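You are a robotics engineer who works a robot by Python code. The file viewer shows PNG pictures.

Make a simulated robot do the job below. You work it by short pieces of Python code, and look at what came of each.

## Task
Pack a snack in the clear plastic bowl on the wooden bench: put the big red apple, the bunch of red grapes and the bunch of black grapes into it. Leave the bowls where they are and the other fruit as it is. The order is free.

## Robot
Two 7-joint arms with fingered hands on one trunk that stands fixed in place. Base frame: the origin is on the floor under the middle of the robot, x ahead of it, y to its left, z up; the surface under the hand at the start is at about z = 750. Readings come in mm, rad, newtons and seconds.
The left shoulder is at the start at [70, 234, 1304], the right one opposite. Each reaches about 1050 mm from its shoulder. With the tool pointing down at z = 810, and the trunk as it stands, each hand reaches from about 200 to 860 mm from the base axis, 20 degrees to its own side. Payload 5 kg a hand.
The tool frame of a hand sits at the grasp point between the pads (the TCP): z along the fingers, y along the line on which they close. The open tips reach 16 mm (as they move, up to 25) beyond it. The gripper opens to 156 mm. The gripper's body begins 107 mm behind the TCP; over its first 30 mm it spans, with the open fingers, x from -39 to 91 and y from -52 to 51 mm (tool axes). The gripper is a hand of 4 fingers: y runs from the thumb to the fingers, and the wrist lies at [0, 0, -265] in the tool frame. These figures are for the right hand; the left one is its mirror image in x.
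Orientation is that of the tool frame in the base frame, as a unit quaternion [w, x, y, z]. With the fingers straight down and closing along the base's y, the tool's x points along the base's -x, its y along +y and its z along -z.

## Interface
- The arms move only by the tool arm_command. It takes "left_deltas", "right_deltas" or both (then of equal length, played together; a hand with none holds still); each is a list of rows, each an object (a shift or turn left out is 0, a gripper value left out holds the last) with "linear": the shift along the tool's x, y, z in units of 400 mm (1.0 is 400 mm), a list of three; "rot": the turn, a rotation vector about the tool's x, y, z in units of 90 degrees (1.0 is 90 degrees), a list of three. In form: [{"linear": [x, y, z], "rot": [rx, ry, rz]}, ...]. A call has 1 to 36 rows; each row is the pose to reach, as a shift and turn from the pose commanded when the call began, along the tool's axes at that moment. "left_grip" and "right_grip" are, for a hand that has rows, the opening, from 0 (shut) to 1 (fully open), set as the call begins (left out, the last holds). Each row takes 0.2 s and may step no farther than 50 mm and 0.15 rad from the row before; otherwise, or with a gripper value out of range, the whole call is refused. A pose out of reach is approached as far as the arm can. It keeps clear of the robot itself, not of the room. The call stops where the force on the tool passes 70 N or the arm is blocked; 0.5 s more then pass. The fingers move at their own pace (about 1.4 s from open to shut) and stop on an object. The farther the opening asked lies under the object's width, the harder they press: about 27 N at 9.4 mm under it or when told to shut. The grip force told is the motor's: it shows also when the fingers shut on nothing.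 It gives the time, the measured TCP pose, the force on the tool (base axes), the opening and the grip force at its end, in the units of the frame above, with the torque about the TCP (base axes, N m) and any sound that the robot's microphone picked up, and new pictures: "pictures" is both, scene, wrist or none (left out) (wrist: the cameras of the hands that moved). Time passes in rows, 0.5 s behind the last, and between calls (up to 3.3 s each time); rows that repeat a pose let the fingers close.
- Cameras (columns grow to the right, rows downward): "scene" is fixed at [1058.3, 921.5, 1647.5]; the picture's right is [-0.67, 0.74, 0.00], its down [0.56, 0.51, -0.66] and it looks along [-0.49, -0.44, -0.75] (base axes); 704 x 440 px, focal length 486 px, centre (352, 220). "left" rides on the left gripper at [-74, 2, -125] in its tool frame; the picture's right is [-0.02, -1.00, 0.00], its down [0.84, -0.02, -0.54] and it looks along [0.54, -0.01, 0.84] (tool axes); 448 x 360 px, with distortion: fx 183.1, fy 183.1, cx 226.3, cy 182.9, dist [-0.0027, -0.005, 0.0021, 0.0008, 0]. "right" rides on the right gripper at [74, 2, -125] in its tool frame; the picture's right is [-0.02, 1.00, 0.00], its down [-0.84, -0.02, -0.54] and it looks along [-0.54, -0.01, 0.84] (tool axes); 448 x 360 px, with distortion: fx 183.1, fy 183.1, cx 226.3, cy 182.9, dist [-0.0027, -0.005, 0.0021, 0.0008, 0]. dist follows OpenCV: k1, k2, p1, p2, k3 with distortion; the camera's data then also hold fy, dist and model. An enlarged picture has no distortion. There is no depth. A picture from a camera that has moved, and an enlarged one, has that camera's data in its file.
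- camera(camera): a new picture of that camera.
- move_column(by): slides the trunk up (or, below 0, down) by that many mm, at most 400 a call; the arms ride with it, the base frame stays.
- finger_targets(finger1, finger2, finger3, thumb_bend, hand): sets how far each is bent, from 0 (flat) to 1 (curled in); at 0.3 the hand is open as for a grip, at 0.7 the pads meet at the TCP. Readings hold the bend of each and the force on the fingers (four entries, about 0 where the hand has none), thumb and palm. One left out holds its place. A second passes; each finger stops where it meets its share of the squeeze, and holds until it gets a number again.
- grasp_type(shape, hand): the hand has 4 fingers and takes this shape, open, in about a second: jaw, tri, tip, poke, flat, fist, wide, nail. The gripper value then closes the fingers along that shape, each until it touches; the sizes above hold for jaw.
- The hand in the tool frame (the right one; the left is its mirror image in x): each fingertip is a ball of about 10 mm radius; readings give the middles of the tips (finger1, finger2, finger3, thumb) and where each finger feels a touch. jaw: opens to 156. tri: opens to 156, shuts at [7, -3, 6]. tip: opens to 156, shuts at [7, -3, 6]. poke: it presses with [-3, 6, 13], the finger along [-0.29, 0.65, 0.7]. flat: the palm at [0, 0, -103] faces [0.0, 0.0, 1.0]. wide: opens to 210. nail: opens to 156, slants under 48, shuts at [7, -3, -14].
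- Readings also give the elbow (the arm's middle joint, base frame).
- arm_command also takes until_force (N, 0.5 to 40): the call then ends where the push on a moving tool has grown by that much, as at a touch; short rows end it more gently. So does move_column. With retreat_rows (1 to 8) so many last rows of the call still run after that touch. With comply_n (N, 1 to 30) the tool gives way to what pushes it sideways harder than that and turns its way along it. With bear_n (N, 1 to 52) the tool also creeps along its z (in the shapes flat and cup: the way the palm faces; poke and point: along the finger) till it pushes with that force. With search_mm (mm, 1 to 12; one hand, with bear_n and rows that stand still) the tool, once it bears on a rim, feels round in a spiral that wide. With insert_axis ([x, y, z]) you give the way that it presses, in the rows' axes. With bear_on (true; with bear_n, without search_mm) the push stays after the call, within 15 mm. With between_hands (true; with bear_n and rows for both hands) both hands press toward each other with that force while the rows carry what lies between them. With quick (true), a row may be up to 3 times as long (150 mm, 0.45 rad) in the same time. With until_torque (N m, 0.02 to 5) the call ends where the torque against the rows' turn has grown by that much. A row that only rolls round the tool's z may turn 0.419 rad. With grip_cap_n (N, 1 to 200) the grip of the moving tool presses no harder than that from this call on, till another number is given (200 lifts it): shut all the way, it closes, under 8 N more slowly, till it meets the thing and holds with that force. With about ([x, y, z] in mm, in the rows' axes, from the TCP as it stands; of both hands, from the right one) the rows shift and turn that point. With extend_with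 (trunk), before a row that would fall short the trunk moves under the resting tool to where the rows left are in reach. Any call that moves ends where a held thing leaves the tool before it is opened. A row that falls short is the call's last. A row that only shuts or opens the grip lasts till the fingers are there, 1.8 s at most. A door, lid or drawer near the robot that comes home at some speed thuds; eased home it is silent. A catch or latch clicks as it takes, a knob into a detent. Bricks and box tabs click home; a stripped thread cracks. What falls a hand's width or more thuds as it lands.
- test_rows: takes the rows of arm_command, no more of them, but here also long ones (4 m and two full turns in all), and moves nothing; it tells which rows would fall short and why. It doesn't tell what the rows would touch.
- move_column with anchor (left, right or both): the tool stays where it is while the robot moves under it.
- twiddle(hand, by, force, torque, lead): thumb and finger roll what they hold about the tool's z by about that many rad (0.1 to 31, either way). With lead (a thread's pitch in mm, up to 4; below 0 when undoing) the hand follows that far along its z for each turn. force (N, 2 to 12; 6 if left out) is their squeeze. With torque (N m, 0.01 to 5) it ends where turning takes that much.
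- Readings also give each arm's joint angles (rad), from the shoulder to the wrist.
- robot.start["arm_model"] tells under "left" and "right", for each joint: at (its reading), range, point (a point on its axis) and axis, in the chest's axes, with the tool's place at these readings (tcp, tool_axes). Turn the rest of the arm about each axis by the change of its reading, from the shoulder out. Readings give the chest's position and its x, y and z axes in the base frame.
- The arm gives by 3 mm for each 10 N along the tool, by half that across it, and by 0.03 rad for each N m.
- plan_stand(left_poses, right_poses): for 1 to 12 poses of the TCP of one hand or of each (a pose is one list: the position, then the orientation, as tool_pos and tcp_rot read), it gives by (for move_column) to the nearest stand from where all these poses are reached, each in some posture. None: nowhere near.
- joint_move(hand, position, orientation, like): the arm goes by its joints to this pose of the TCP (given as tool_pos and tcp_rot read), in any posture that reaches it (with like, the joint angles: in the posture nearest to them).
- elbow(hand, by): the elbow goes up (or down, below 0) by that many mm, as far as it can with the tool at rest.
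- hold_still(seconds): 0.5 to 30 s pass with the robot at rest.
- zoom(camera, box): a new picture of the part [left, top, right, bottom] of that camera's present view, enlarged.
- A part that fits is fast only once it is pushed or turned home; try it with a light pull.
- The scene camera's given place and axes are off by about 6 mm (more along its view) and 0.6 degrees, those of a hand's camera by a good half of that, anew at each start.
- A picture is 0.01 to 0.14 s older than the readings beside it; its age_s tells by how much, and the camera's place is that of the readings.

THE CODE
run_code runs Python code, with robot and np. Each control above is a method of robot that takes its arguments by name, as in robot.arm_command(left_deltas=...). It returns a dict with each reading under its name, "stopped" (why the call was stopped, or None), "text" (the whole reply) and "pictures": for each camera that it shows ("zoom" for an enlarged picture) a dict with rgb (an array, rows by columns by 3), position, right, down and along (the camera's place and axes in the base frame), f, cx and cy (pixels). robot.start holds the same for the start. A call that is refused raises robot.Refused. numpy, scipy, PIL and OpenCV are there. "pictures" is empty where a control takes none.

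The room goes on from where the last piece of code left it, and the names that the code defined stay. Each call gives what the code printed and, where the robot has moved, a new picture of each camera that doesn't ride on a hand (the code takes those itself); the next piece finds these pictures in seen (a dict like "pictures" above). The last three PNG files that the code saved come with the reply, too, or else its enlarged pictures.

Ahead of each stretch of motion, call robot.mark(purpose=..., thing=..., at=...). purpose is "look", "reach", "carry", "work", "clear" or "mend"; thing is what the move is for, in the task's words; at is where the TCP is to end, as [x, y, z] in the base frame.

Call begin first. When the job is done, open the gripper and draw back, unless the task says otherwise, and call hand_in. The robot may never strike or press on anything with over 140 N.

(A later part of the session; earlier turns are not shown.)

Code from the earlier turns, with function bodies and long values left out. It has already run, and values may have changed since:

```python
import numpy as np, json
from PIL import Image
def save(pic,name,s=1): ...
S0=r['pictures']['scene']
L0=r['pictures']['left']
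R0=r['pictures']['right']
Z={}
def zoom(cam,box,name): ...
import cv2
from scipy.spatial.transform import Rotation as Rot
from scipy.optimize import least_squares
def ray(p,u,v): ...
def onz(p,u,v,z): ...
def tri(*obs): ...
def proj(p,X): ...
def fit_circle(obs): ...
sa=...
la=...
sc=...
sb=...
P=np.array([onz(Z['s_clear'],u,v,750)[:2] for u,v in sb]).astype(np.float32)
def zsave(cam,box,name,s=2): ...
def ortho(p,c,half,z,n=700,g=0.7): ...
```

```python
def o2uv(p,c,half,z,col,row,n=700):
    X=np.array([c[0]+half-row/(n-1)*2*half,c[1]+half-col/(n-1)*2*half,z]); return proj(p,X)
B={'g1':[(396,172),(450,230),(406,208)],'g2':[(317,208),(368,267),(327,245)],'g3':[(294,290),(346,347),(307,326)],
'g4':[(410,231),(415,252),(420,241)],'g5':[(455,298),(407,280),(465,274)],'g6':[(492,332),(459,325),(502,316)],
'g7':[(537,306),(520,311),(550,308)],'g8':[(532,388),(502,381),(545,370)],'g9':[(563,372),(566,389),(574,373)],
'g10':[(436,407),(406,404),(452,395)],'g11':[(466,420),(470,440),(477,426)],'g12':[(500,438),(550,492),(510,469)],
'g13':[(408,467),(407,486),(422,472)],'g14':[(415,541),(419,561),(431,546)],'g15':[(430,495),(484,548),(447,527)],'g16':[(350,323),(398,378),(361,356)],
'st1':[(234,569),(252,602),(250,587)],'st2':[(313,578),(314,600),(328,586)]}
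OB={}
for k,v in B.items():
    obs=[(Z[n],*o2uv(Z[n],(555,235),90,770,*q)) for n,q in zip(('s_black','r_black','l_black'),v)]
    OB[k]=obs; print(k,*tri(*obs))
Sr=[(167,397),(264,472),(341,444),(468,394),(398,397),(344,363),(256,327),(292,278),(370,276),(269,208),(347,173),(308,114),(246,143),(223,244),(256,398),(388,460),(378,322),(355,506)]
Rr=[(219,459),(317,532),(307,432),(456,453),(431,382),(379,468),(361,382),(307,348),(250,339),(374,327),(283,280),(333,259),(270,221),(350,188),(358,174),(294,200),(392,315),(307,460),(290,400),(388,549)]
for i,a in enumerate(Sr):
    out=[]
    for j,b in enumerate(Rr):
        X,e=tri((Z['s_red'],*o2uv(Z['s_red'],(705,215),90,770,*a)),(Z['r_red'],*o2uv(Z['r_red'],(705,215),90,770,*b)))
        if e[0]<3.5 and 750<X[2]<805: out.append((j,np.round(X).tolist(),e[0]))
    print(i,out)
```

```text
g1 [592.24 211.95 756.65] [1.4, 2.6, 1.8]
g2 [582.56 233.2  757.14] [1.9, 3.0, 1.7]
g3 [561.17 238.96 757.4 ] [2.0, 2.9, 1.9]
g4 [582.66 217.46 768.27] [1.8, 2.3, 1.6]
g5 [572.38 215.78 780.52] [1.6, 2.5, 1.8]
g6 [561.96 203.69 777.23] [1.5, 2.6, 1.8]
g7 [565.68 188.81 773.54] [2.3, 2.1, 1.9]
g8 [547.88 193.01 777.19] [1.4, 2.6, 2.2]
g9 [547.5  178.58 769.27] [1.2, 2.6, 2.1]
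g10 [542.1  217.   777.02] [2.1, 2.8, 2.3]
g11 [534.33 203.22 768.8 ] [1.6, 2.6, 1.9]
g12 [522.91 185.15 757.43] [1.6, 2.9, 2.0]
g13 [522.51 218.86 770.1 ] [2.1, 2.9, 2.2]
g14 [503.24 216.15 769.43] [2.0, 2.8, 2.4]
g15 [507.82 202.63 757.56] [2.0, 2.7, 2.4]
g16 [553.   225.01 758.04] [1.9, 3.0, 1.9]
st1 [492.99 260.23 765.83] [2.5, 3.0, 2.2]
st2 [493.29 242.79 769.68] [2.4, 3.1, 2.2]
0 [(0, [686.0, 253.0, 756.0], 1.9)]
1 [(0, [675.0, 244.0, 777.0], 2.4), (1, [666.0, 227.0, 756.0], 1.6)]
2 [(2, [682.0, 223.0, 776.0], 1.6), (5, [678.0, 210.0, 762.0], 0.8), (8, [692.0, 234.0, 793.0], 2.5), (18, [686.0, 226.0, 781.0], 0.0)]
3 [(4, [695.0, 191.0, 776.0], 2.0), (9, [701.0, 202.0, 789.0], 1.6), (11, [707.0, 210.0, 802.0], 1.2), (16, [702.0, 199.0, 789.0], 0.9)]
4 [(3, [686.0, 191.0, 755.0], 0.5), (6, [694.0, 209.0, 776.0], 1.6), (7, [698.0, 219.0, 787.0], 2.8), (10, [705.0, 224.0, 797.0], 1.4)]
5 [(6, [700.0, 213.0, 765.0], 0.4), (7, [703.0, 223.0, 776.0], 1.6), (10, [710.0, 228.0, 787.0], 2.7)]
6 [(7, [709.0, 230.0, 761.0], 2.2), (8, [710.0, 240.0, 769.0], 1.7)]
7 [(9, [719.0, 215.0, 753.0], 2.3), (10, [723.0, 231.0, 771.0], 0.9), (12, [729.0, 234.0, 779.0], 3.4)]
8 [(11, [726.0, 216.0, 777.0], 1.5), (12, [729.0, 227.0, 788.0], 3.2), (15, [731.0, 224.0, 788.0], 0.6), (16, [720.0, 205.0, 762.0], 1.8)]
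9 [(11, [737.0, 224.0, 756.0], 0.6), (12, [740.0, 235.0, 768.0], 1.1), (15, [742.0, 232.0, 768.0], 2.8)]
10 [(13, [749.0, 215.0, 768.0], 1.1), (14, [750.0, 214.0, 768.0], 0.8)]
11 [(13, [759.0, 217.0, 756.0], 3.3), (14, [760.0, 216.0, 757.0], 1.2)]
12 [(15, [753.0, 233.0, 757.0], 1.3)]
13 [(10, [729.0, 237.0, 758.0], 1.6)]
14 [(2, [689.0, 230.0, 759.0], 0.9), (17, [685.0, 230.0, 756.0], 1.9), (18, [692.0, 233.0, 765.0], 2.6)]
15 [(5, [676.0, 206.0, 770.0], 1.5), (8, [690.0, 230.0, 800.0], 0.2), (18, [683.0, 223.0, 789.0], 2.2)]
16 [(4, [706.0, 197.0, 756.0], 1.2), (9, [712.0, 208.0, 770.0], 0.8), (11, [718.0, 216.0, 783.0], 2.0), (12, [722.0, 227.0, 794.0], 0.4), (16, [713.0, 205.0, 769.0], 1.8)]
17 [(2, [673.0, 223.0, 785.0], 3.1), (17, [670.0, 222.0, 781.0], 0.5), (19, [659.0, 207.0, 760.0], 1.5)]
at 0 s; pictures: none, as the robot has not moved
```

```python
AM=robot.start['arm_model']
def fk(side,q,chest=np.array([-0.8,0.1,1304.1])):
    m=AM[side]; R=np.eye(3); t=np.zeros(3); pts=[];axs=[]
    for i in range(7):
        p=np.array(m['point'][i]);a=np.array(m['axis'][i]);a=a/np.linalg.norm(a)
        pts.append(R@p+t+chest);axs.append(R@a)
        Ri=Rot.from_rotvec(a*(q[i]-m['at'][i])).as_matrix()
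        t=t+R@(p-Ri@p);R=R@Ri
    T=np.array(m['tool_axes']).T
    return R@np.array(m['tcp'])+t+chest,R@T,np.array(pts),np.array(axs)
def ik_step(side,q,P,Rm,chest,it=60):
    q=np.array(q,float);rg=np.array(AM[side]['range'])
    for _ in range(it):
        p,R,pts,axs=fk(side,q,chest)
        e=np.r_[(P-p)/1000,0.3*Rot.from_matrix(Rm@R.T).as_rotvec()]
        if np.linalg.norm(e)<2e-4:break
        J=np.vstack([np.cross(axs,p-pts).T/1000,0.3*axs.T])
        dq=J.T@np.linalg.solve(J@J.T+1e-4*np.eye(6),e)
        q=np.clip(q+dq*min(1,0.2/np.abs(dq).max()),rg[:,0]+.02,rg[:,1]-.02)
    return q,np.linalg.norm(e[:3])*1000,pts
def Rtool(yaw,tilt=0,az=None):
    R0=np.diag([-1.,1,-1]); R=Rot.from_euler('z',yaw,degrees=True).as_matrix()@R0
    az=yaw if az is None else az
    ax=np.array([np.sin(np.radians(az)),-np.cos(np.radians(az)),0])
    return Rot.from_rotvec(ax*np.radians(tilt)).as_matrix()@R
def quat(R):
    x,y,z,w=Rot.from_matrix(R).as_quat(); return [float(w),float(x),float(y),float(z)]
def mat(q): return Rot.from_quat([q[1],q[2],q[3],q[0]]).as_matrix()
print(Rtool(24,30)[:,2])
print('postR base',tri((S0,511,145),(L0,234,242)))
print('postL base',tri((S0,225,152),(R0,176,99)))
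print('strutL foot',tri((Z['s_grapes'],102,165),(Z['r_grapes'],91,288)))
print('bolt',tri((Z['s_grapes'],102,205),(Z['r_grapes'],106,293)))
for (u,v) in [(185,0),(190,20)]:
    for z in (1000,1100,1200): print(u,v,z,onz(S0,u,v,z))
for z in (950,1000,1050): print('strut top',z,onz(Z['s_frameL'],343,90,z),onz(Z['s_frameR'],424,78,z))
for name,P,R in [('apple',(449,808,830),Rtool(-50)),('bowl18',(890,461,790),Rtool(24,18)),('bowl25',(890,461,790),Rtool(24,25)),('bowl30',(890,461,790),Rtool(24,30)),('bowl35',(890,461,790),Rtool(24,35)),('far25',(917,473,790),Rtool(24,25)),('far30',(917,473,790),Rtool(24,30)),('far40',(917,473,790),Rtool(24,40)),('red',(705,221,775),Rtool(-25)),('black',(548,208,775),Rtool(0))]:
    r=robot.plan_stand(left_poses=[list(P)+quat(R)]); print(name,r['text'])
```

```text
[ 0.46  0.2  -0.87]
postR base (array([-76.93, 527.67, 724.06]), [8.6, 8.6])
postL base (array([522.95, -39.46, 742.07]), [3.5, 3.5])
strutL foot (array([708.38, 118.1 , 777.06]), [0.4, 0.4])
bolt (array([721.73, 133.87, 766.64]), [1.4, 1.4])
185 0 1000 [ 335.83 -388.77 1000.  ]
185 0 1100 [ 447.41 -186.41 1100.  ]
185 0 1200 [ 558.99   15.95 1200.  ]
190 20 1000 [ 397.73 -277.53 1000.  ]
190 20 1100 [ 499.75  -92.35 1100.  ]
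190 20 1200 [ 601.77   92.83 1200.  ]
strut top 950 [ 442.17 -213.93  950.  ] [-231.44  477.    950.  ]
strut top 1000 [ 486.34 -132.54 1000.  ] [-138.99  508.87 1000.  ]
strut top 1050 [ 530.51  -51.15 1050.  ] [ -46.53  540.73 1050.  ]
apple by: -200.0
bowl18 by: None
bowl25 by: -200.0
bowl30 by: -200.0
bowl35 by: -300.0
far25 by: None
far30 by: None
far40 by: -300.0
red by: -200.0
black by: 100.0
at 0 s; pictures: scene
```

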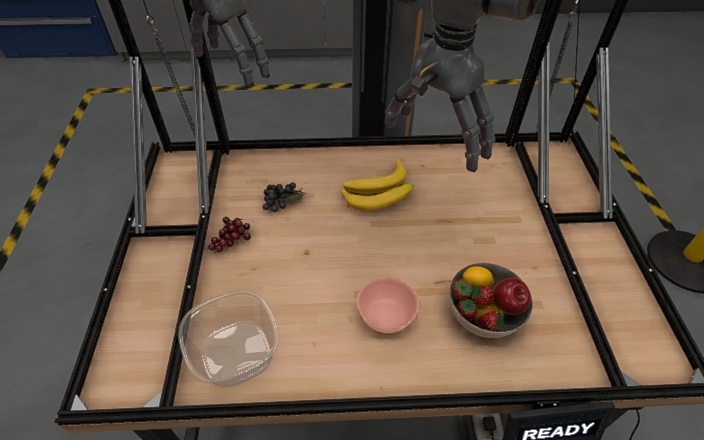

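```python
from scipy.spatial.transform import Slerp
st=robot.start
CMD={s:(np.array(st[s+'_tool_pos'],float),mat(st[s+'_tcp_rot'])) for s in ('left','right')}
def to_rows(side,poses,base=None):
    p0,R0=base or CMD[side]
    return [dict(linear=(R0.T@(np.array(P)-p0)/400).tolist(),rot=(Rot.from_matrix(R0.T@R).as_rotvec()/(np.pi/2)).tolist()) for P,R in poses]
def test(side,poses):
    r=robot.test_rows(**{side+'_deltas':to_rows(side,poses)}); return r
r=test('left',[((449,808,1000),Rtool(-50)),((449,808,830),Rtool(-50))]); print(r.keys(),r['text'])
for t in (25,30,35,40,45):
    print(t,test('left',[((800,461,950),Rtool(24,t)),((890,461,880),Rtool(24,t)),((890,461,790),Rtool(24,t))])['text'])
print(test('left',[((700,300,950),Rtool(-25)),((705,221,775),Rtool(-25))])['text'])
print(test('left',[((548,300,850),Rtool(0)),((548,208,775),Rtool(0))])['text'])
# my own reach model
def minTilt(P,dz,yaw=24):
    ch=np.array([-0.8,0.1,1304.1+dz])
    for t in range(0,60,2):
        q=np.array(AM['left']['at'])
        p,R,_,_=fk('left',q,ch)
        sl=Slerp([0,1],Rot.from_matrix([R,Rtool(yaw,t)]))
        for s in np.linspace(0,1,8)[1:]:
            q,e,pts=ik_step('left',q,p+(np.array(P)-p)*s,sl(s).as_matrix(),ch)
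        if e<1: return t,np.round(q,2),np.round(pts[3])
for dz in (0,-100,-200,-280):
    print(dz,minTilt((890,461,790),dz),minTilt((917,473,790),dz))
```

```text
dict_keys(['stopped', 'text', 'left hand would fall short', 'left fingertips at the last pose, as now bent (base frame)', 'pictures']) left hand would fall short: row 1, 2 (row 1: joint 7 at its end (1 is at the shoulder); short by 15.0 mm and 0.052 rad; another posture of the arm reaches the last pose; with extend_with the robot looks for a place from which the rows are in reach)
left fingertips at the last pose, as now bent (base frame): [[531.0, 848.0, 825.0], [502.0, 882.0, 825.0], [368.0, 769.0, 825.0], [396.0, 735.0, 825.0]]
25 left hand would fall short: row 3 (row 3: joint 4 at its end (1 is at the shoulder); short by 34.0 mm and 0.0 rad; the last pose is in reach with the trunk moved by -50.0 mm; with extend_with the robot looks for a place from which the rows are in reach)
left fingertips at the last pose, as now bent (base frame): [[875.0, 550.0, 794.0], [838.0, 534.0, 776.0], [910.0, 373.0, 776.0], [946.0, 390.0, 795.0]]
30 every row is in reach
left fingertips at the last pose, as now bent (base frame): [[874.0, 550.0, 796.0], [840.0, 535.0, 774.0], [911.0, 374.0, 774.0], [946.0, 389.0, 796.0]]
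35 every row is in reach
left fingertips at the last pose, as now bent (base frame): [[874.0, 550.0, 798.0], [841.0, 535.0, 773.0], [912.0, 375.0, 773.0], [945.0, 389.0, 798.0]]
40 every row is in reach
left fingertips at the last pose, as now bent (base frame): [[873.0, 550.0, 800.0], [842.0, 536.0, 772.0], [914.0, 375.0, 772.0], [945.0, 389.0, 800.0]]
45 every row is in reach
left fingertips at the last pose, as now bent (base frame): [[872.0, 549.0, 802.0], [844.0, 537.0, 771.0], [915.0, 376.0, 771.0], [944.0, 389.0, 802.0]]
every row is in reach
left fingertips at the last pose, as now bent (base frame): [[762.0, 291.0, 770.0], [722.0, 310.0, 770.0], [648.0, 151.0, 770.0], [687.0, 132.0, 770.0]]
left hand would fall short: row 2 (row 2: joint 1, 2 at its end (1 is at the shoulder); short by 34.0 mm and 0.0 rad; the last pose is in reach with the trunk moved by 50.0 mm; with extend_with the robot looks for a place from which the rows are in reach)
left fingertips at the last pose, as now bent (base frame): [[570.0, 296.0, 770.0], [526.0, 296.0, 770.0], [526.0, 120.0, 770.0], [570.0, 120.0, 770.0]]
0 None None
-100 None None
-200 (54, array([-1.13,  2.55,  0.25,  1.4 ,  0.57, -0.47, -2.49]), array([ 350.,  424., 1201.])) None
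-280 (40, array([-1.04,  2.55,  0.39,  1.01, -1.14,  0.59, -0.88]), array([ 341.,  420., 1150.])) (50, array([-1.09,  2.55,  0.45,  1.  , -1.47,  0.48, -0.6 ]), array([ 347.,  419., 1137.]))
at 0 s; pictures: scene
```

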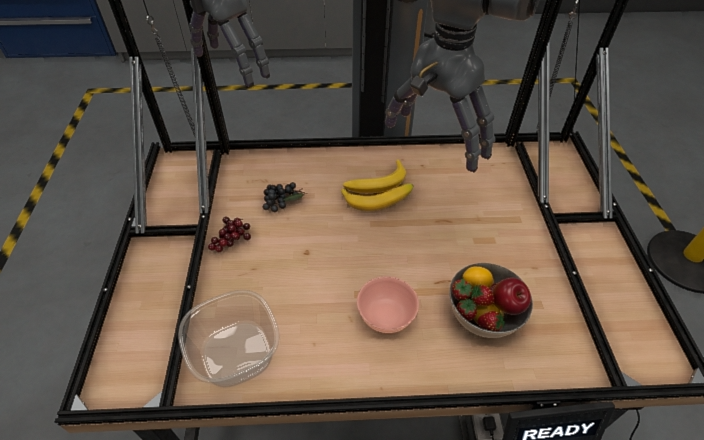

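```python
rng=np.random.default_rng(0)
RG=np.array(AM['left']['range'])
def sols(side,P,R,dz,n=40,seed=None):
    ch=np.array([-0.8,0.1,1304.1+dz]);out=[]
    for i in range(n):
        q0=np.array([1.2,0.7,-0.8,1.2,0,0.5,0])+rng.normal(size=7)*[.5,.4,1.2,.4,1.5,1,1.5] if seed is None else np.array(seed)+rng.normal(size=7)*.3
        q0=np.clip(q0,RG[:,0]+.1,RG[:,1]-.1)
        q,e,pts=ik_step(side,q0,np.array(P,float),R,ch,it=50)
        p,Rr,_,_=fk(side,q,ch)
        if e<1 and Rot.from_matrix(R@Rr.T).magnitude()<0.01:
            out.append((float(np.min(np.minimum(q-RG[:,0],RG[:,1]-q))),q,pts[3]))
    return sorted(out,key=lambda x:-x[0])
def show(name,P,R,dz,k=4,n=25):
    s=sols('left',P,R,dz,n); print(name,dz,len(s))
    for m,q,e in s[:k]: print('   ',round(m,2),np.round(q,2),np.round(e))
import time;t0=time.time()
for dz in (0,-200):
    show('apple-50',(449,808,830),Rtool(-50),dz)
    show('apple130',(449,808,830),Rtool(130),dz)
    show('black',(548,208,775),Rtool(0),dz)
    show('red',(705,221,775),Rtool(-25),dz)
    for t in (20,25,30,35):
        show('bowl%d'%t,(890,461,790),Rtool(24,t),dz,2,12)
    for t in (25,30,35,40):
        show('far%d'%t,(917,473,790),Rtool(24,t),dz,2,12)
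print(time.time()-t0)
```

```text
apple-50 0 14
    0.88 [ 0.97  1.48 -1.44  1.16  1.72 -1.13  0.34] [ 124.  581. 1272.]
    0.86 [ 0.73  1.48 -1.17  1.16  1.68 -1.14  0.35] [ 121.  580. 1266.]
    0.8 [ 0.24  1.43 -0.58  1.17  1.57 -1.21  0.35] [ 112.  579. 1245.]
    0.67 [1.33 0.4  1.9  1.16 1.69 1.28 2.22] [ 369.  400. 1221.]
apple130 0 20
    0.76 [ 1.19  1.44 -1.79  0.8  -1.16  1.12 -0.04] [ 138.  578. 1269.]
    0.76 [ 1.17  1.44 -1.77  0.8  -1.16  1.12 -0.04] [ 138.  578. 1268.]
    0.76 [ 1.11  1.44 -1.69  0.8  -1.18  1.12 -0.03] [ 137.  578. 1266.]
    0.75 [ 0.61  1.42 -1.05  0.79 -1.34  1.18 -0.02] [ 128.  577. 1248.]
black 0 20
    0.83 [ 1.17  0.93 -1.65  1.6  -1.84  1.18 -0.83] [ 286.  495. 1209.]
    0.76 [ 1.28  0.91 -1.8   1.6  -1.78  1.12 -0.82] [ 297.  492. 1229.]
    0.65 [ 0.8   0.91 -1.18  1.61 -2.04  1.35 -0.9 ] [ 250.  491. 1146.]
    0.53 [ 0.56  0.83 -0.86  1.63 -2.19  1.48 -0.98] [ 223.  476. 1099.]
red 0 17
    0.8 [ 1.21  0.64 -1.66  1.34  1.35 -1.21  1.89] [ 350.  417. 1195.]
    0.78 [ 1.17  0.61 -1.53  0.98 -1.74  1.23 -1.61] [ 353.  407. 1186.]
    0.75 [ 1.14  0.61 -1.47  0.98 -1.79  1.25 -1.62] [ 350.  407. 1179.]
    0.67 [ 1.35  0.58 -1.89  0.98 -1.47  1.1  -1.61] [ 370.  401. 1227.]
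bowl20 0 0
bowl25 0 0
bowl30 0 7
    0.6 [ 1.11  0.5  -1.48  0.64  1.03 -0.76  2.37] [ 361.  372. 1163.]
    0.49 [ 0.95  0.34 -0.74  0.52  0.51 -0.87  2.15] [ 358.  330. 1126.]
bowl35 0 11
    0.65 [ 0.88  0.46 -0.92  0.71  0.53 -0.81  2.35] [ 334.  367. 1113.]
    0.61 [ 0.81  0.3  -0.46  0.64  0.21 -0.84  2.16] [ 336.  324. 1092.]
far25 0 0
far30 0 0
far35 0 0
far40 0 5
    0.38 [ 1.07 -0.02  1.46  0.58  2.17  0.53 -1.91] [ 380.  259. 1139.]
    0.07 [ 1.07  0.13  0.15  0.11 -0.42 -0.52  2.07] [ 389.  283. 1164.]
apple-50 -200 8
    0.44 [-0.32  2.12 -0.4   1.29  2.38 -1.11  0.19] [ 152.  539. 1259.]
    0.42 [-0.35  2.15 -0.41  1.28  2.42 -1.1   0.17] [ 159.  535. 1264.]
    0.37 [-0.56  1.44  0.66  1.34  1.44 -1.64  0.39] [  77.  584. 1069.]
    0.21 [1.26 0.36 1.37 1.33 1.94 1.79 2.22] [ 373.  388. 1013.]
apple130 -200 18
    0.46 [ 1.84  0.4   1.93  0.99 -2.04 -1.34  2.55] [ 373.  398. 1176.]
    0.45 [ 1.67  1.61 -1.69  0.98 -1.56  1.55  0.06] [  88.  586. 1102.]
    0.44 [ 2.03  1.61 -2.02  0.98 -1.59  1.57  0.06] [  88.  586. 1098.]
    0.27 [-0.53  2.29 -0.79  1.13 -0.11  1.05 -0.33] [ 197.  513. 1277.]
black -200 5
    0.49 [ 1.37  1.06 -1.48  1.82 -1.68  1.51 -0.81] [ 266.  524. 1068.]
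    0.29 [ 0.91  1.01 -1.03  2.15  1.27 -1.72  2.6 ] [246. 516. 988.]
    0.17 [ 0.72  0.91 -0.82  2.15  1.17 -1.83  2.56] [239. 497. 943.]
    0.02 [ 2.23  0.81 -2.55  1.83 -1.21  1.05 -0.87] [ 287.  476. 1240.]
red -200 11
    0.65 [ 1.68  0.75 -1.85  1.58  1.65 -1.36  1.94] [ 346.  451. 1125.]
    0.62 [ 1.63  0.73 -1.83  1.23 -1.45  1.39 -1.53] [ 352.  444. 1113.]
    0.55 [ 1.52  0.74 -1.65  1.23 -1.57  1.45 -1.52] [ 350.  447. 1089.]
    0.44 [ 1.35  0.74 -1.37  1.23 -1.74  1.56 -1.53] [ 345.  446. 1048.]
bowl20 -200 10
    0.36 [ 1.35 -0.01  0.9   0.4  -0.92 -1.25  1.69] [ 416.  257. 1046.]
    0.34 [ 1.61  0.51 -2.16  0.38 -1.11  1.06 -1.32] [ 389.  382. 1098.]
bowl25 -200 8
    0.58 [ 1.29  0.63 -0.98  0.62 -2.19  1.2  -1.21] [ 363.  417. 1037.]
    0.56 [ 1.43  0.66 -1.41  0.59 -1.86  1.11 -1.18] [ 365.  422. 1067.]
bowl30 -200 12
    0.73 [ 1.29  0.72 -1.14  0.77 -2.12  1.11 -1.1 ] [ 346.  442. 1039.]
    0.73 [ 1.3   0.72 -1.17  0.76 -2.1   1.1  -1.1 ] [ 346.  442. 1041.]
bowl35 -200 9
    0.68 [ 0.96  0.65 -0.8   1.14  0.58 -1.21  2.32] [323. 427. 954.]
    0.61 [ 1.64  0.76 -1.96  0.86 -1.67  0.83 -0.92] [ 344.  454. 1112.]
far25 -200 10
    0.64 [ 1.39  0.54 -1.41  0.68  1.17 -1.12  2.19] [ 383.  385. 1052.]
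    0.62 [ 1.32  0.51 -1.2   0.65  1.01 -1.17  2.15] [ 384.  377. 1036.]
far30 -200 12
    0.65 [ 1.06  0.25 -0.2   0.7   0.12 -1.25  1.94] [383. 315. 964.]
    0.45 [ 1.49  0.6  -1.65  0.49 -1.68  0.96 -1.2 ] [ 376.  405. 1077.]
far35 -200 9
    0.64 [ 1.31  0.68 -1.17  0.68 -2.14  1.   -1.11] [ 355.  430. 1040.]
    0.63 [ 1.4   0.69 -1.41  0.66 -1.96  0.94 -1.08] [ 358.  432. 1060.]
far40 -200 10
    0.74 [ 1.54  0.74 -1.79  0.78 -1.82  0.79 -0.92] [ 351.  446. 1089.]
    0.69 [ 0.86  0.28 -0.2   0.96  0.06 -1.16  2.01] [348. 326. 908.]
17.573800086975098
at 0 s; pictures: none, as the robot has not moved
```

```python
p=zsave('scene',[350,0,560,180],'s_hand',2)
im=np.array(Image.open('s_hand.png'))
P0,Rl=CMD['left']
for t in st['left_fingertips']:
    uv=proj(p,P0+Rl@np.array(t))*2; cv2.circle(im,(int(uv[0]),int(uv[1])),4,(0,255,0),-1)
for t in [(-22,46,-103),(22,46,-103),(-22,-46,-103),(0,0,-265),(-74,2,-125),(0,0,-165)]:
    uv=proj(p,P0+Rl@np.array(t))*2; cv2.circle(im,(int(uv[0]),int(uv[1])),4,(255,255,0),-1)
Image.fromarray(im).save('s_hand.png')
im=cv2.resize(np.asarray(L0['rgb']).astype(np.uint8),None,fx=2,fy=2,interpolation=cv2.INTER_CUBIC)
for t in st['left_fingertips']:
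    uv=proj(L0,P0+Rl@np.array(t))*2+0.5; cv2.circle(im,(int(uv[0]),int(uv[1])),3,(0,255,0),-1)
    d=np.linalg.norm(P0+Rl@np.array(t)-L0['position']); cv2.circle(im,(int(uv[0]),int(uv[1])),int(2*183*10/d),(0,255,0),1)
Image.fromarray(im).save('l_tips.png')
```

```text
at 0 s; pictures: s_hand.png, l_tips.png
```

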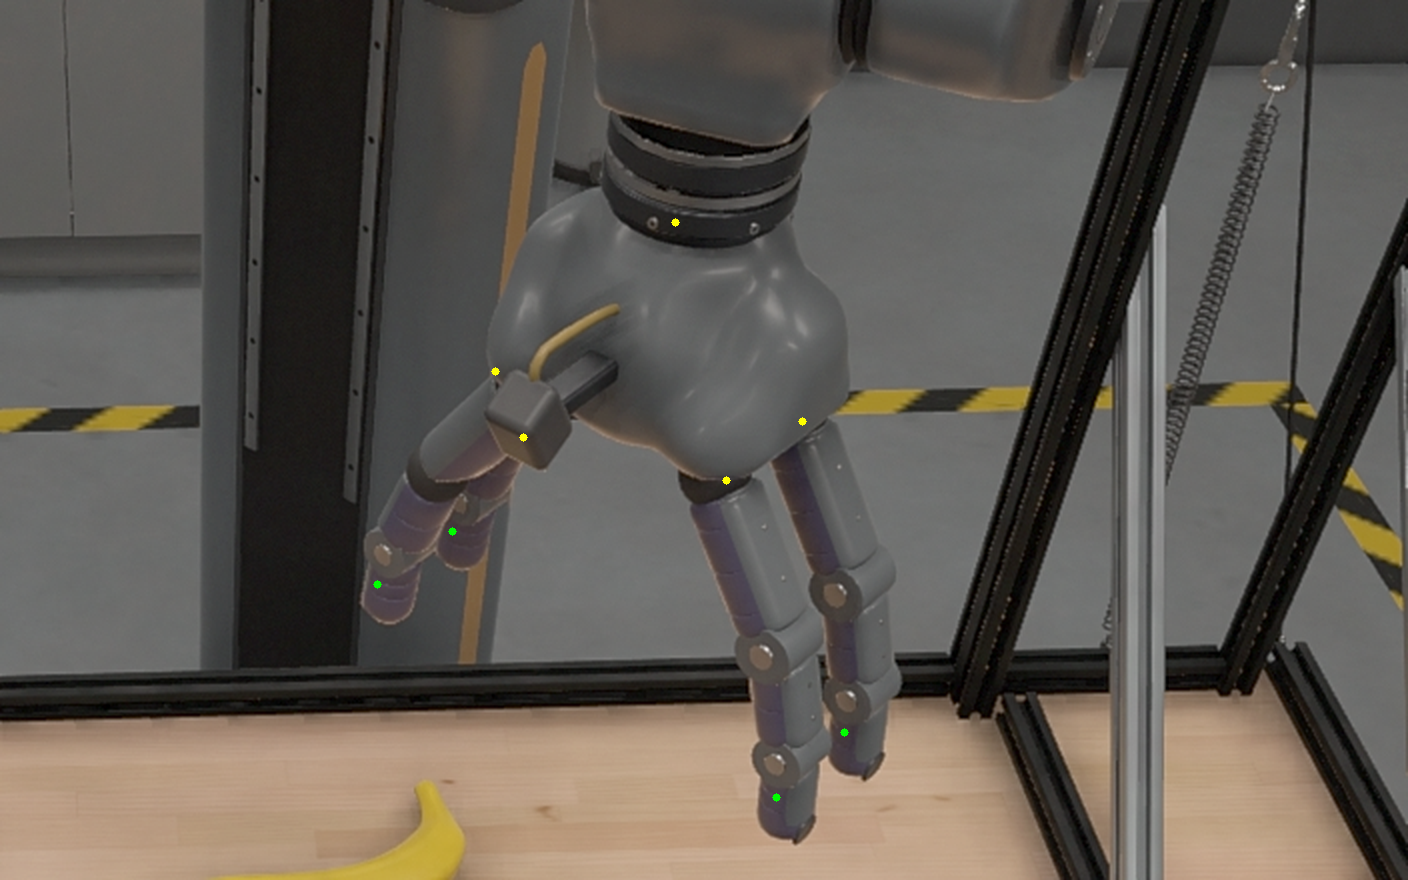

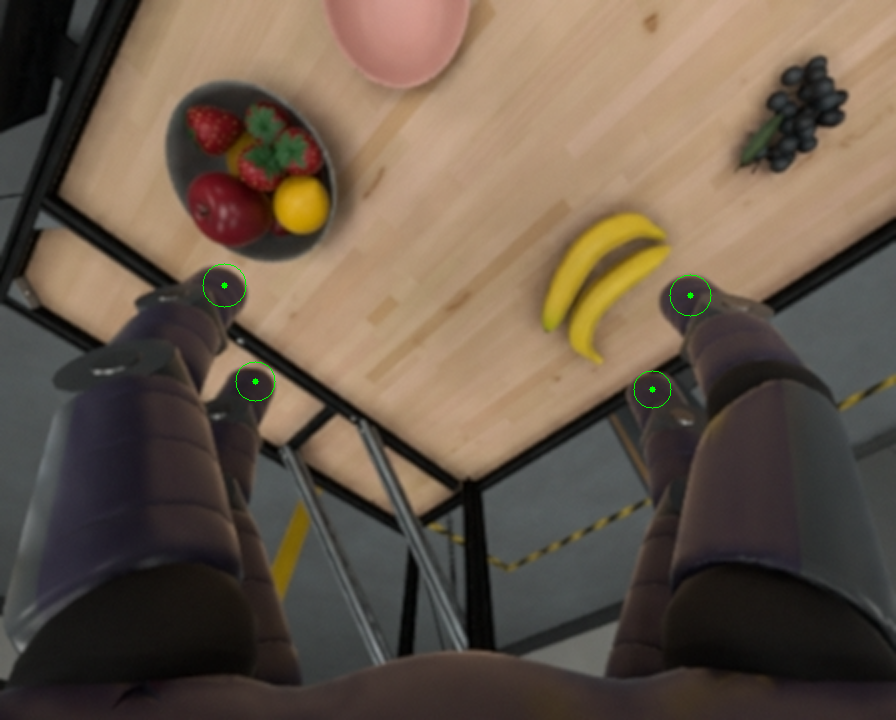

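```python
def camname(p):
    pos=np.array(p['position'])
    if np.linalg.norm(pos-S0['position'])<1: return 'scene'
    return p.get('cam') or ('left' if np.linalg.norm(pos-L0['position'])<1 else 'right')
CAL={c:np.zeros(6) for c in ('scene','left','right')}
def cor(p,cal=None):
    c=(cal or CAL)[camname(p)]
    M=np.array([p['right'],p['down'],p['along']],float).T
    U,_,Vt=np.linalg.svd(M);M=U@Vt
    M2=M@Rot.from_rotvec(c[3:]).as_matrix()
    q=dict(p);q['cam']=camname(p);q['position']=np.array(p['position'])+M@c[:3];q['right'],q['down'],q['along']=M2.T
    return q
h=lambda u,v:((u-0.5)/2,(v-0.5)/2)
PTS=dict(OB)
PTS['knot']=[(S0,306.3,252.3),(L0,325.3,10.8)]
PTS['sl1']=[(Z['s_apple2'],*h(376,303)),(Z['l_apple2'],*h(586,284))]
PTS['sl2']=[(Z['s_apple2'],*h(530,353)),(Z['l_apple2'],*h(498,323))]
PTS['sl3']=[(Z['s_apple2'],*h(437,516)),(Z['l_apple2'],*h(483,195))]
PTS['astem']=[(Z['s_apple2'],*h(1078,370)),(Z['l_apple2'],*h(256,521))]
PTS['lemtip']=[(Z['s_apple2'],*h(385,175)),(Z['l_apple2'],*h(683,403))]
PTS['strutL']=[(Z['s_grapes'],102,165),(Z['r_grapes'],91,288)]
PTS['bolt']=[(Z['s_grapes'],102,205),(Z['r_grapes'],106,293)]
RP=[(0,0),(1,1),(2,2),(3,4),(4,6),(5,7),(6,8),(7,10),(8,11),(9,12),(10,13),(11,14),(12,15),(14,18),(15,5),(16,9),(17,19)]
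for i,j in RP:
    PTS['r%d'%i]=[(Z['s_red'],*o2uv(Z['s_red'],(705,215),90,770,*Sr[i])),(Z['r_red'],*o2uv(Z['r_red'],(705,215),90,770,*Rr[j]))]
tl=[P0+Rl@np.array(t) for t in st['left_fingertips']]
Pr,Rr0=CMD['right']; tr=[Pr+Rr0@np.array(t) for t in st['right_fingertips']]
KN=[(Z['s_hand'],*h(785,813),tl[0],1.5),(Z['s_hand'],*h(855,752),tl[1],1.5),(Z['s_hand'],*h(462,545),tl[2],1.5),(Z['s_hand'],*h(389,597),tl[3],1.5),
    (Z['s_frameL'],437,144,tr[1],1.5),(Z['s_frameL'],467,130,tr[0],1.5),(Z['s_frameL'],349,89,tr[2],2),(Z['s_frameL'],377,77,tr[3],2),
    (L0,*h(221,292),tl[0],1.5),(L0,*h(252,389),tl[1],1.5),(L0,*h(649,394),tl[2],1.5),(L0,*h(686,301),tl[3],1.5)]
for p,u,v,X,s in KN: print(np.round(proj(p,X)-[u,v],1),end=' ')
def bundle(PTS,KN):
    keys=list(PTS);X0=np.array([tri(*PTS[k])[0] for k in keys]);cams=['scene','left','right']
    def res(x):
        cal={c:x[6*i:6*i+6]*[1,1,1,.001,.001,.001] for i,c in enumerate(cams)};X=x[18:].reshape(-1,3);out=[];cache={}
        def C(p):
            if id(p) not in cache: cache[id(p)]=cor(p,cal)
            return cache[id(p)]
        for k,Xk in zip(keys,X):
            for p,u,v in PTS[k]:
                out+=list((proj(C(p),Xk)-[u,v])/p['f']*np.linalg.norm(Xk-p['position'])/0.6)
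        for p,u,v,Xk,s in KN: out+=list((proj(C(p),Xk)-[u,v])/p['f']*np.linalg.norm(Xk-p['position'])/s)
        for i,c in enumerate(cams):
            out+=list(x[6*i:6*i+6]/(np.array([4,4,7,7,7,7]) if c=='scene' else np.array([2.2,2.2,3,4,4,4])))
        return np.array(out)
    s=least_squares(res,np.r_[np.zeros(18),X0.ravel()],loss='soft_l1')
    for i,c in enumerate(cams): CAL[c]=s.x[6*i:6*i+6]*[1,1,1,.001,.001,.001]
    print('\n',s.x[:18].reshape(3,6),np.sqrt(np.mean(s.fun**2)))
    return dict(zip(keys,s.x[18:].reshape(-1,3)))
W=bundle(PTS,KN)
for k in W: print(k,np.round(W[k],1),tri(*[(cor(p),u,v) for p,u,v in PTS[k]])[1])
```

```text
[-4.1 -7.4] [-4.8 -9.4] [-4.7 -6.7] [-5.3 -5.9] [-2.8 -1.9] [-3.8 -3.4] [-2.7  1.3] [-2.3 -0.6] [ 1.7 -3.5] [ 1.7 -3.6] [ 1.7 -2. ] [ 2.1 -2.9] 
 [[-1.73 -1.87  3.18  3.03  0.58 -9.2 ]
 [ 1.84 -2.25 -0.01  0.78 -2.    4.82]
 [-0.01  1.88  5.74 -1.51  0.62 -1.31]] 0.9934954412740609
g1 [593.1 210.9 760.2] [0.1, 0.1, 0.2]
g2 [583.5 232.  760.7] [0.3, 0.4, 0.1]
g3 [562.3 237.7 760.9] [0.1, 0.2, 0.1]
g4 [583.3 216.3 771.5] [0.2, 0.3, 0.4]
g5 [573.3 214.6 783.7] [0.1, 0.0, 0.0]
g6 [563.1 202.7 780.5] [0.1, 0.0, 0.1]
g7 [566.5 188.1 776.6] [0.9, 0.8, 1.5]
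g8 [549.3 192.1 780.7] [0.3, 0.2, 0.3]
g9 [548.9 177.9 772.8] [0.3, 0.1, 0.3]
g10 [543.4 215.8 780.6] [0.4, 0.1, 0.4]
g11 [535.7 202.3 772.1] [0.2, 0.1, 0.2]
g12 [524.4 184.5 761. ] [0.3, 0.1, 0.3]
g13 [524.  217.7 773.6] [0.1, 0.1, 0.1]
g14 [505. 215. 773.] [0.3, 0.2, 0.2]
g15 [509.5 201.6 761.3] [0.4, 0.3, 0.2]
g16 [554.2 223.9 761.6] [0.2, 0.3, 0.2]
st1 [494.7 258.7 769.2] [0.1, 0.2, 0.1]
st2 [495.  241.4 773.1] [0.0, 0.0, 0.0]
knot [620.3 384.2 753.5] [0.8, 0.8]
sl1 [508.6 722.2 833.8] [0.1, 0.1]
sl2 [499.6 746.5 834.1] [0.3, 0.3]
sl3 [526.9 749.5 819.7] [0.1, 0.1]
astem [453. 816. 849.] [0.0, 0.0]
lemtip [480.5 706.  824.7] [0.6, 0.6]
strutL [708.8 118.2 780.7] [0.4, 0.4]
bolt [722.  133.8 770.3] [0.5, 0.5]
r0 [685.6 251.2 759.6] [0.2, 0.2]
r1 [666.4 225.6 759.6] [0.0, 0.0]
r2 [682.3 221.7 779.4] [0.2, 0.2]
r3 [695.1 190.5 779.7] [0.7, 0.7]
r4 [694.6 208.  780. ] [0.3, 0.3]
r5 [703.1 221.6 779.8] [0.2, 0.2]
r6 [709.4 238.5 772.7] [0.1, 0.1]
r7 [723.  229.9 774.1] [0.5, 0.5]
r8 [725.4 215.2 779.7] [0.2, 0.2]
r9 [739.8 234.1 771.4] [0.3, 0.3]
r10 [748.7 213.9 770.9] [0.2, 0.2]
r11 [760.  215.2 759.6] [0.1, 0.1]
r12 [752.6 231.7 760.4] [0.2, 0.2]
r14 [695.  229.8 769.3] [4.1, 4.1]
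r15 [676.  205.3 774. ] [0.1, 0.1]
r16 [711.6 207.1 773.3] [0.5, 0.5]
r17 [659.8 205.7 764.3] [0.0, 0.0]
at 0 s; pictures: none, as the robot has not moved
```

```python
print('fruit bowl',fit_circle([(cor(Z['s_apple']),sa),(cor(Z['l_apple']),la)]))
def fit_sphere(obs,x0):
    def res(q):
        out=[]
        for p,pts in obs:
            for u,v in pts:
                o,d=ray(p,u,v); w=q[:3]-o; out.append(np.linalg.norm(w-d*(w@d))-q[3])
        return out
    s=least_squares(res,x0); return s.x,np.round(s.fun,1)
H=lambda L:[h(*a) for a in L]
ap_s=H([(728,375),(760,295),(830,228),(900,197),(970,190),(1050,206),(1120,258),(1175,340),(1194,420),(1180,500),(1140,570),(1080,617),(1000,635),(920,627),(850,600),(790,560),(748,500)])
ap_l=H([(208,450),(220,400),(260,368),(320,360),(390,372),(490,440),(520,490),(520,545),(495,590),(440,627),(380,637),(320,624),(265,583),(225,520)])
SA,LA=cor(Z['s_apple2']),cor(Z['l_apple2'])
print('apple',fit_sphere([(SA,ap_s),(LA,ap_l)],[450,805,820,37]))
print('lemon',fit_sphere([(SA,H([(372,180),(400,115),(460,68),(530,55),(620,72),(700,135),(743,225),(700,305)])),(LA,H([(527,480),(550,415),(640,378),(700,410),(730,490),(705,555),(640,589),(560,560)]))],[455,730,815,27]))
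print('straw2',fit_sphere([(SA,H([(600,277),(680,310),(730,380),(747,460),(715,515),(640,531),(550,520),(490,470)])),(LA,H([(393,340),(410,280),(470,255),(568,380),(545,420),(500,433),(440,412)]))],[490,760,820,21]))
print('straw4',fit_sphere([(SA,H([(550,700),(590,640),(680,598),(750,592),(820,620),(830,800),(780,838),(620,810)])),(LA,H([(203,140),(250,115),(330,130),(400,165),(413,220),(370,280),(310,303),(250,270)]))],[520,800,810,21]))
print('lemon2',fit_sphere([(SA,H([(545,530),(740,512),(850,605),(862,650),(505,690),(545,740)])),(LA,H([(352,310),(365,360),(420,217),(380,260)]))],[510,780,780,27]))
SC=cor(Z['s_clear'])
for z in (820,830,840):
    P=np.array([onz(SC,u,v,z)[:2] for u,v in sc]).astype(np.float32)
    print('clear rim',z,cv2.minAreaRect(P))
P=np.array([onz(SC,u,v,754)[:2] for u,v in sb]).astype(np.float32)
print('clear base',cv2.minAreaRect(P))
for nm,(u,v) in dict(postL=(225,151),postR=(510,144),strutR=(545,200)).items(): print(nm,onz(cor(S0),u,v,751),onz(cor(S0),u,v,770))
zsave('scene',[170,283,290,393],'s_clear2')
Image.fromarray(np.hstack([ortho(SA,(480,772),110,821),ortho(LA,(480,772),110,821)])).save('o.png')
Image.fromarray(np.hstack([ortho(cor(Z['s_clear2']),(890,460),130,830),ortho(cor(Z['s_clear2']),(890,460),130,753)])).save('o2.png')
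```

```text
fruit bowl (array([479.23, 771.48, 819.39,  81.38]), array([-0.3,  0.2,  0.6,  0.1,  0.2, -0.5, -0.2, -0.7, -0.5, -0.4, -0.3,  0.4,  0.8,  0.4,  0.3, -1. , -1.3, -0.5,  0.1,  0.5,  0.7,  0.9, -0.4,
       -1.3, -0.7,  0.6,  1.6,  1.6,  0.1, -0.9, -0.8,  1.6, -0.5]))
apple (array([452.24, 801.36, 819.42,  36.84]), array([-0.6, -1. , -1.1, -0.4,  0.2,  1.1,  0.5,  0.3,  0.6,  0.4,  0.7,  0.7, -0.5, -1.4, -1.6, -0.7, -0.6,  0.5,  2.1,  1.5, -0.5, -0.8,  1.5,
        3.1,  1.8, -0.3, -1.5, -1. , -0.2, -1. , -1.5]))
lemon (array([457.75, 728.76, 811.12,  28.37]), array([ 2.2,  1.9,  0.7, -0.9, -1.2, -0. ,  3.1,  0. , -1. , -2.8, -0.2,  0.6, -1.5, -2.5, -0.1,  1.6]))
straw2 (array([491.88, 759.11, 820.33,  21.1 ]), array([ 1.2, -0.1, -0.4,  2.2,  2.3, -1.4, -1.2,  0. , -0.8, -0.6,  0.9,  0.5, -0.1, -1.2, -1.5]))
straw4 (array([523.04, 800.19, 809.49,  22.01]), array([ 2.2, -0.7, -2.6, -0.3,  2.4,  0.4, -0.6, -2. ,  1.6, -1.2, -2.4,  3.9,  1.9, -3.2,  0.3,  0.4]))
lemon2 (array([490.78, 785.18, 770.49,  28.78]), array([ 1.3, -2.1,  0.7,  0.9,  0.8, -2. ,  0.5,  0.2,  2. , -2.2]))
clear rim 820 ((884.1525268554688, 454.10479736328125), (174.8360137939453, 175.08372497558594), 69.79911804199219)
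clear rim 830 ((886.2427368164062, 459.7171936035156), (172.7201385498047, 172.9648895263672), 69.799072265625)
clear rim 840 ((888.3327026367188, 465.32958984375), (170.6043243408203, 170.8461151123047), 69.79911804199219)
clear base ((887.013671875, 462.4389953613281), (126.2848129272461, 126.50794982910156), 68.45368194580078)
postL [526.62 -40.9  751.  ] [537.87 -20.56 770.  ]
postR [-43.5  527.29 751.  ] [-20.15 535.58 770.  ]
strutR [ 89.88 706.86 751.  ] [110.4  711.34 770.  ]
at 0 s; pictures: s_clear2.png, o.png, o2.png
```

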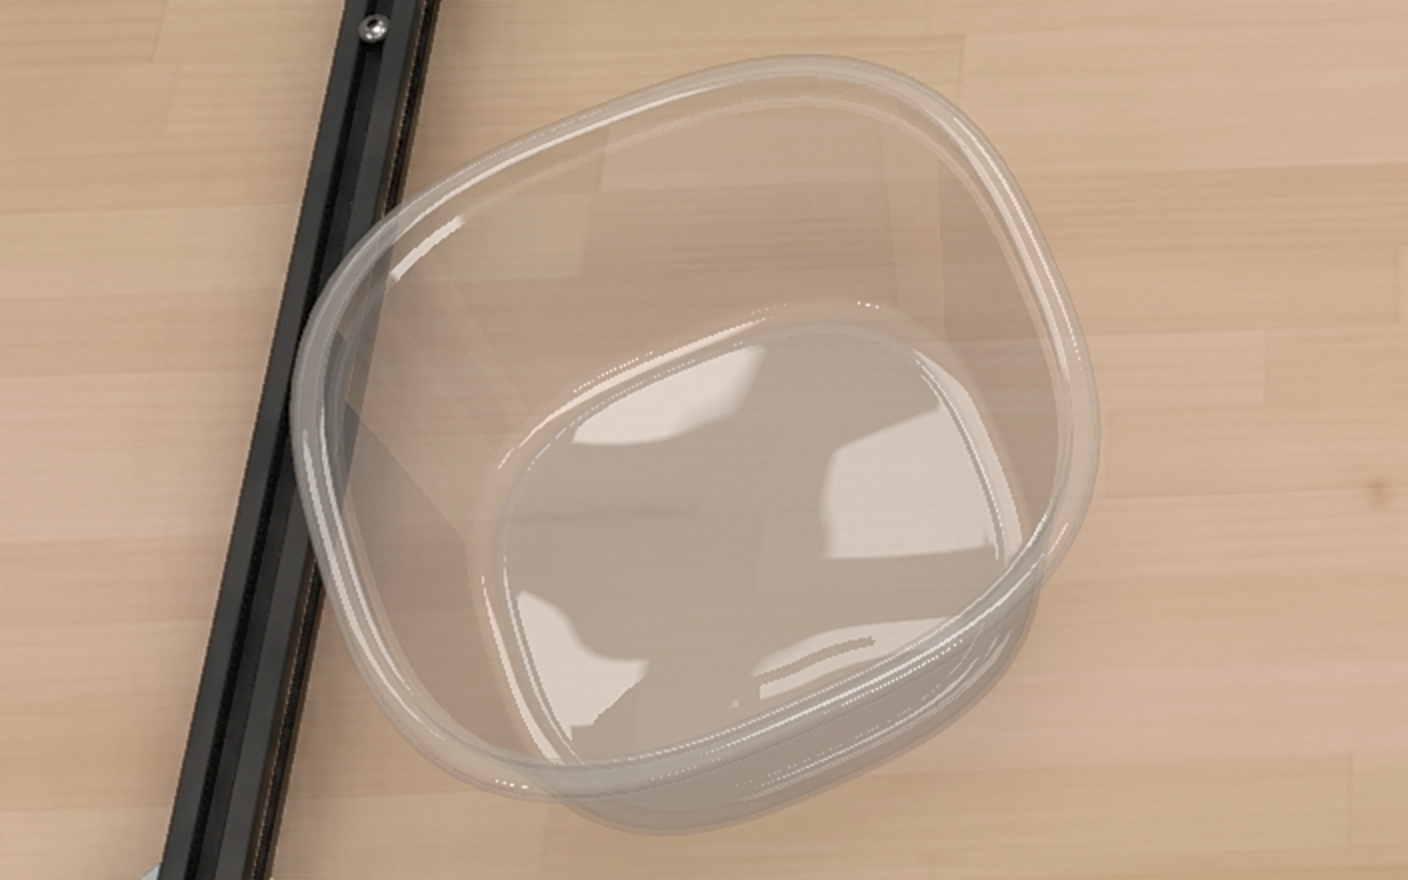

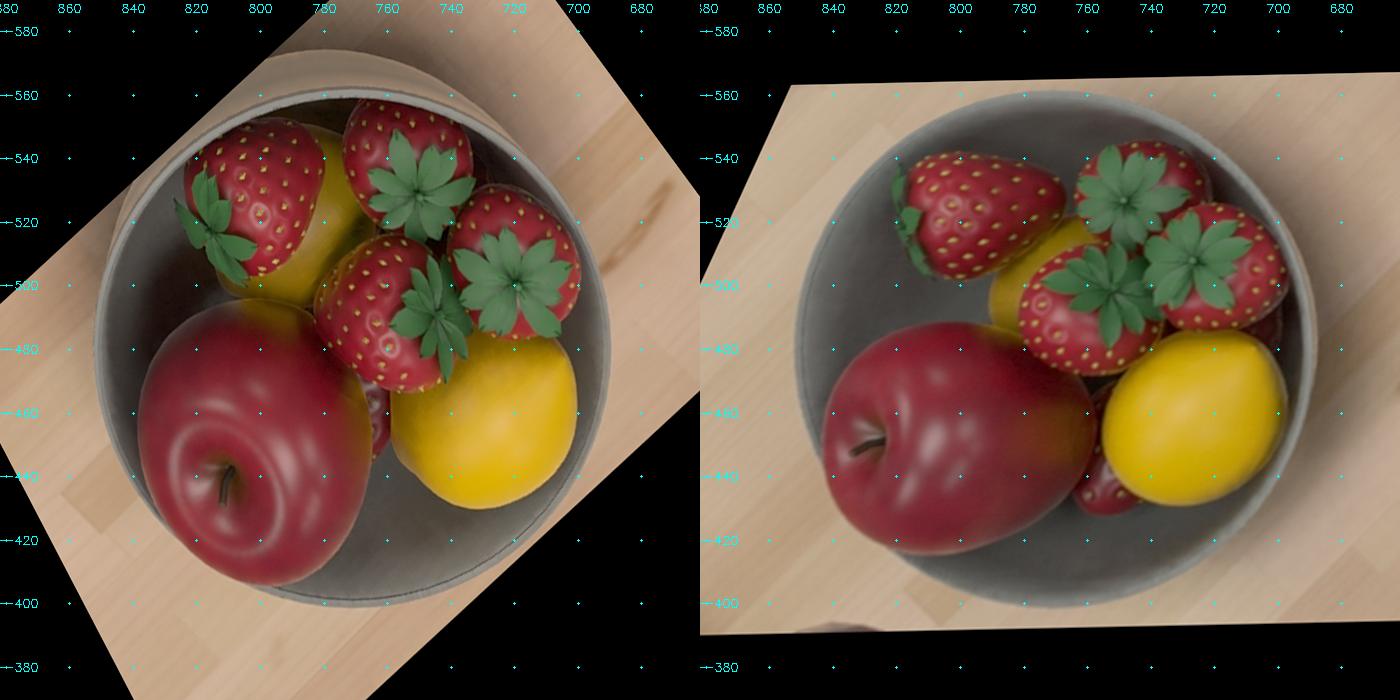

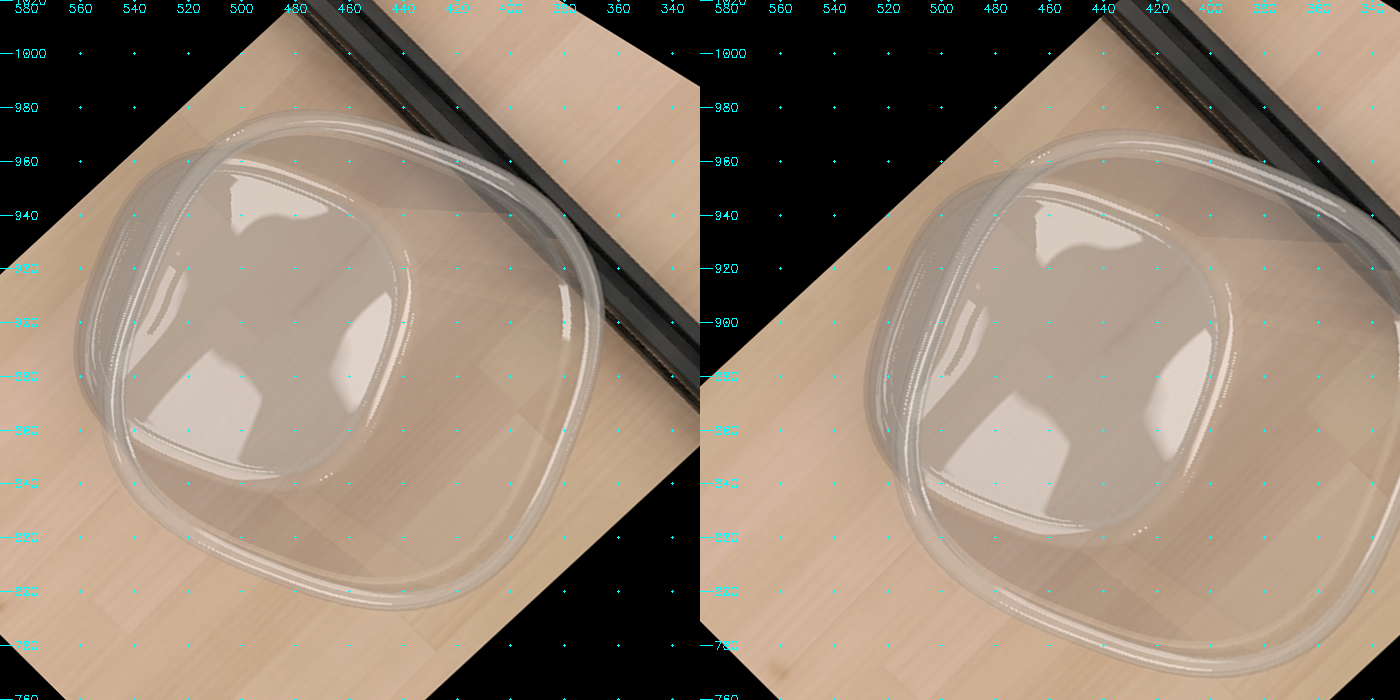

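```python
APP=np.array([452.2,801.4,819.4])
def pinch_pose(yaw,tilt,c=APP,tipz=14.5):
    R=Rtool(yaw,tilt); return c-R@np.array([-22,0,tipz]),R
RGs=RG.copy()
def ik_sw(P,R,dz,q0,free7=True):
    ch=np.array([-0.8,0.1,1304.1+dz]); old=AM['left']['range'][6]
    if free7: AM['left']['range'][6]=[-6,6]
    q,e,pts=ik_step('left',q0,np.array(P,float),R,ch,it=100)
    AM['left']['range'][6]=old
    return np.round(q,2),round(e,1),np.round(pts[3])
for dz in (0,-100,-200):
  for tilt in (-20,-10,0,10,20):
    P,R=pinch_pose(-48,tilt)
    print(dz,tilt,*ik_sw(P,R,dz,[1.2,1.4,-1.8,0.8,-1.2,1.1,-3.1]))
for tilt in (-20,-10,0,10,20):
    P,R=pinch_pose(-48,tilt)
    print(tilt,test('left',[(P+[0,0,130],R),(P,R)])['text'].split('\n')[0])
```

```text
0 -20 [ 1.33  1.38 -1.84  0.88 -1.63  1.24 -2.83] 0.0 [ 161.  573. 1273.]
0 -10 [ 1.28  1.43 -1.82  0.85 -1.42  1.17 -2.98] 0.1 [ 143.  577. 1274.]
0 0 [ 1.18  1.46 -1.8   0.79 -1.15  1.12 -3.17] 0.0 [ 132.  579. 1271.]
0 10 [ 1.07  1.45 -1.79  0.7  -0.82  1.12 -3.38] 0.0 [ 130.  579. 1263.]
0 20 [ 0.92  1.39 -1.8   0.56 -0.47  1.19 -3.59] 0.0 [ 139.  574. 1242.]
-100 -20 [ 1.49  1.5  -1.73  1.03 -1.79  1.46 -2.84] 0.0 [ 126.  582. 1195.]
-100 -10 [ 1.45  1.55 -1.71  0.99 -1.6   1.39 -2.96] 0.1 [ 107.  584. 1195.]
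-100 0 [ 1.4   1.58 -1.71  0.92 -1.38  1.33 -3.09] 0.0 [  96.  585. 1195.]
-100 10 [ 1.3   1.59 -1.71  0.84 -1.1   1.29 -3.25] 0.0 [  92.  585. 1193.]
-100 20 [ 1.19  1.57 -1.74  0.73 -0.79  1.3  -3.43] 0.0 [  98.  585. 1187.]
-200 -20 [ 1.61  1.55 -1.59  1.08 -1.92  1.68 -2.89] 0.0 [ 110.  584. 1105.]
-200 -10 [ 1.58  1.59 -1.57  1.03 -1.75  1.61 -2.97] 0.1 [  94.  585. 1105.]
-200 0 [ 1.54  1.63 -1.56  0.97 -1.56  1.56 -3.07] 0.0 [  82.  586. 1104.]
-200 10 [ 1.48  1.64 -1.57  0.88 -1.33  1.51 -3.18] 0.0 [  76.  586. 1104.]
-200 20 [ 1.4   1.64 -1.6   0.79 -1.07  1.49 -3.31] 0.0 [  77.  586. 1102.]
-20 every row is in reach
-10 every row is in reach
0 left hand would fall short: row 1, 2 (row 1: joint 7 at its end (1 is at the shoulder); short by 16.0 mm and 0.052 rad; another posture of the arm reaches the last pose; with extend_with the robot looks for a place from which the rows are in reach)
10 left hand would fall short: row 1, 2 (row 1: joint 7 at its end (1 is at the shoulder); short by 42.0 mm and 0.122 rad; another posture of the arm reaches the last pose; with extend_with the robot looks for a place from which the rows are in reach)
20 left hand would fall short: row 1, 2 (row 1: joint 7 at its end (1 is at the shoulder); short by 58.0 mm and 0.175 rad; another posture of the arm reaches the last pose; with extend_with the robot looks for a place from which the rows are in reach)
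at 0 s; pictures: scene
```

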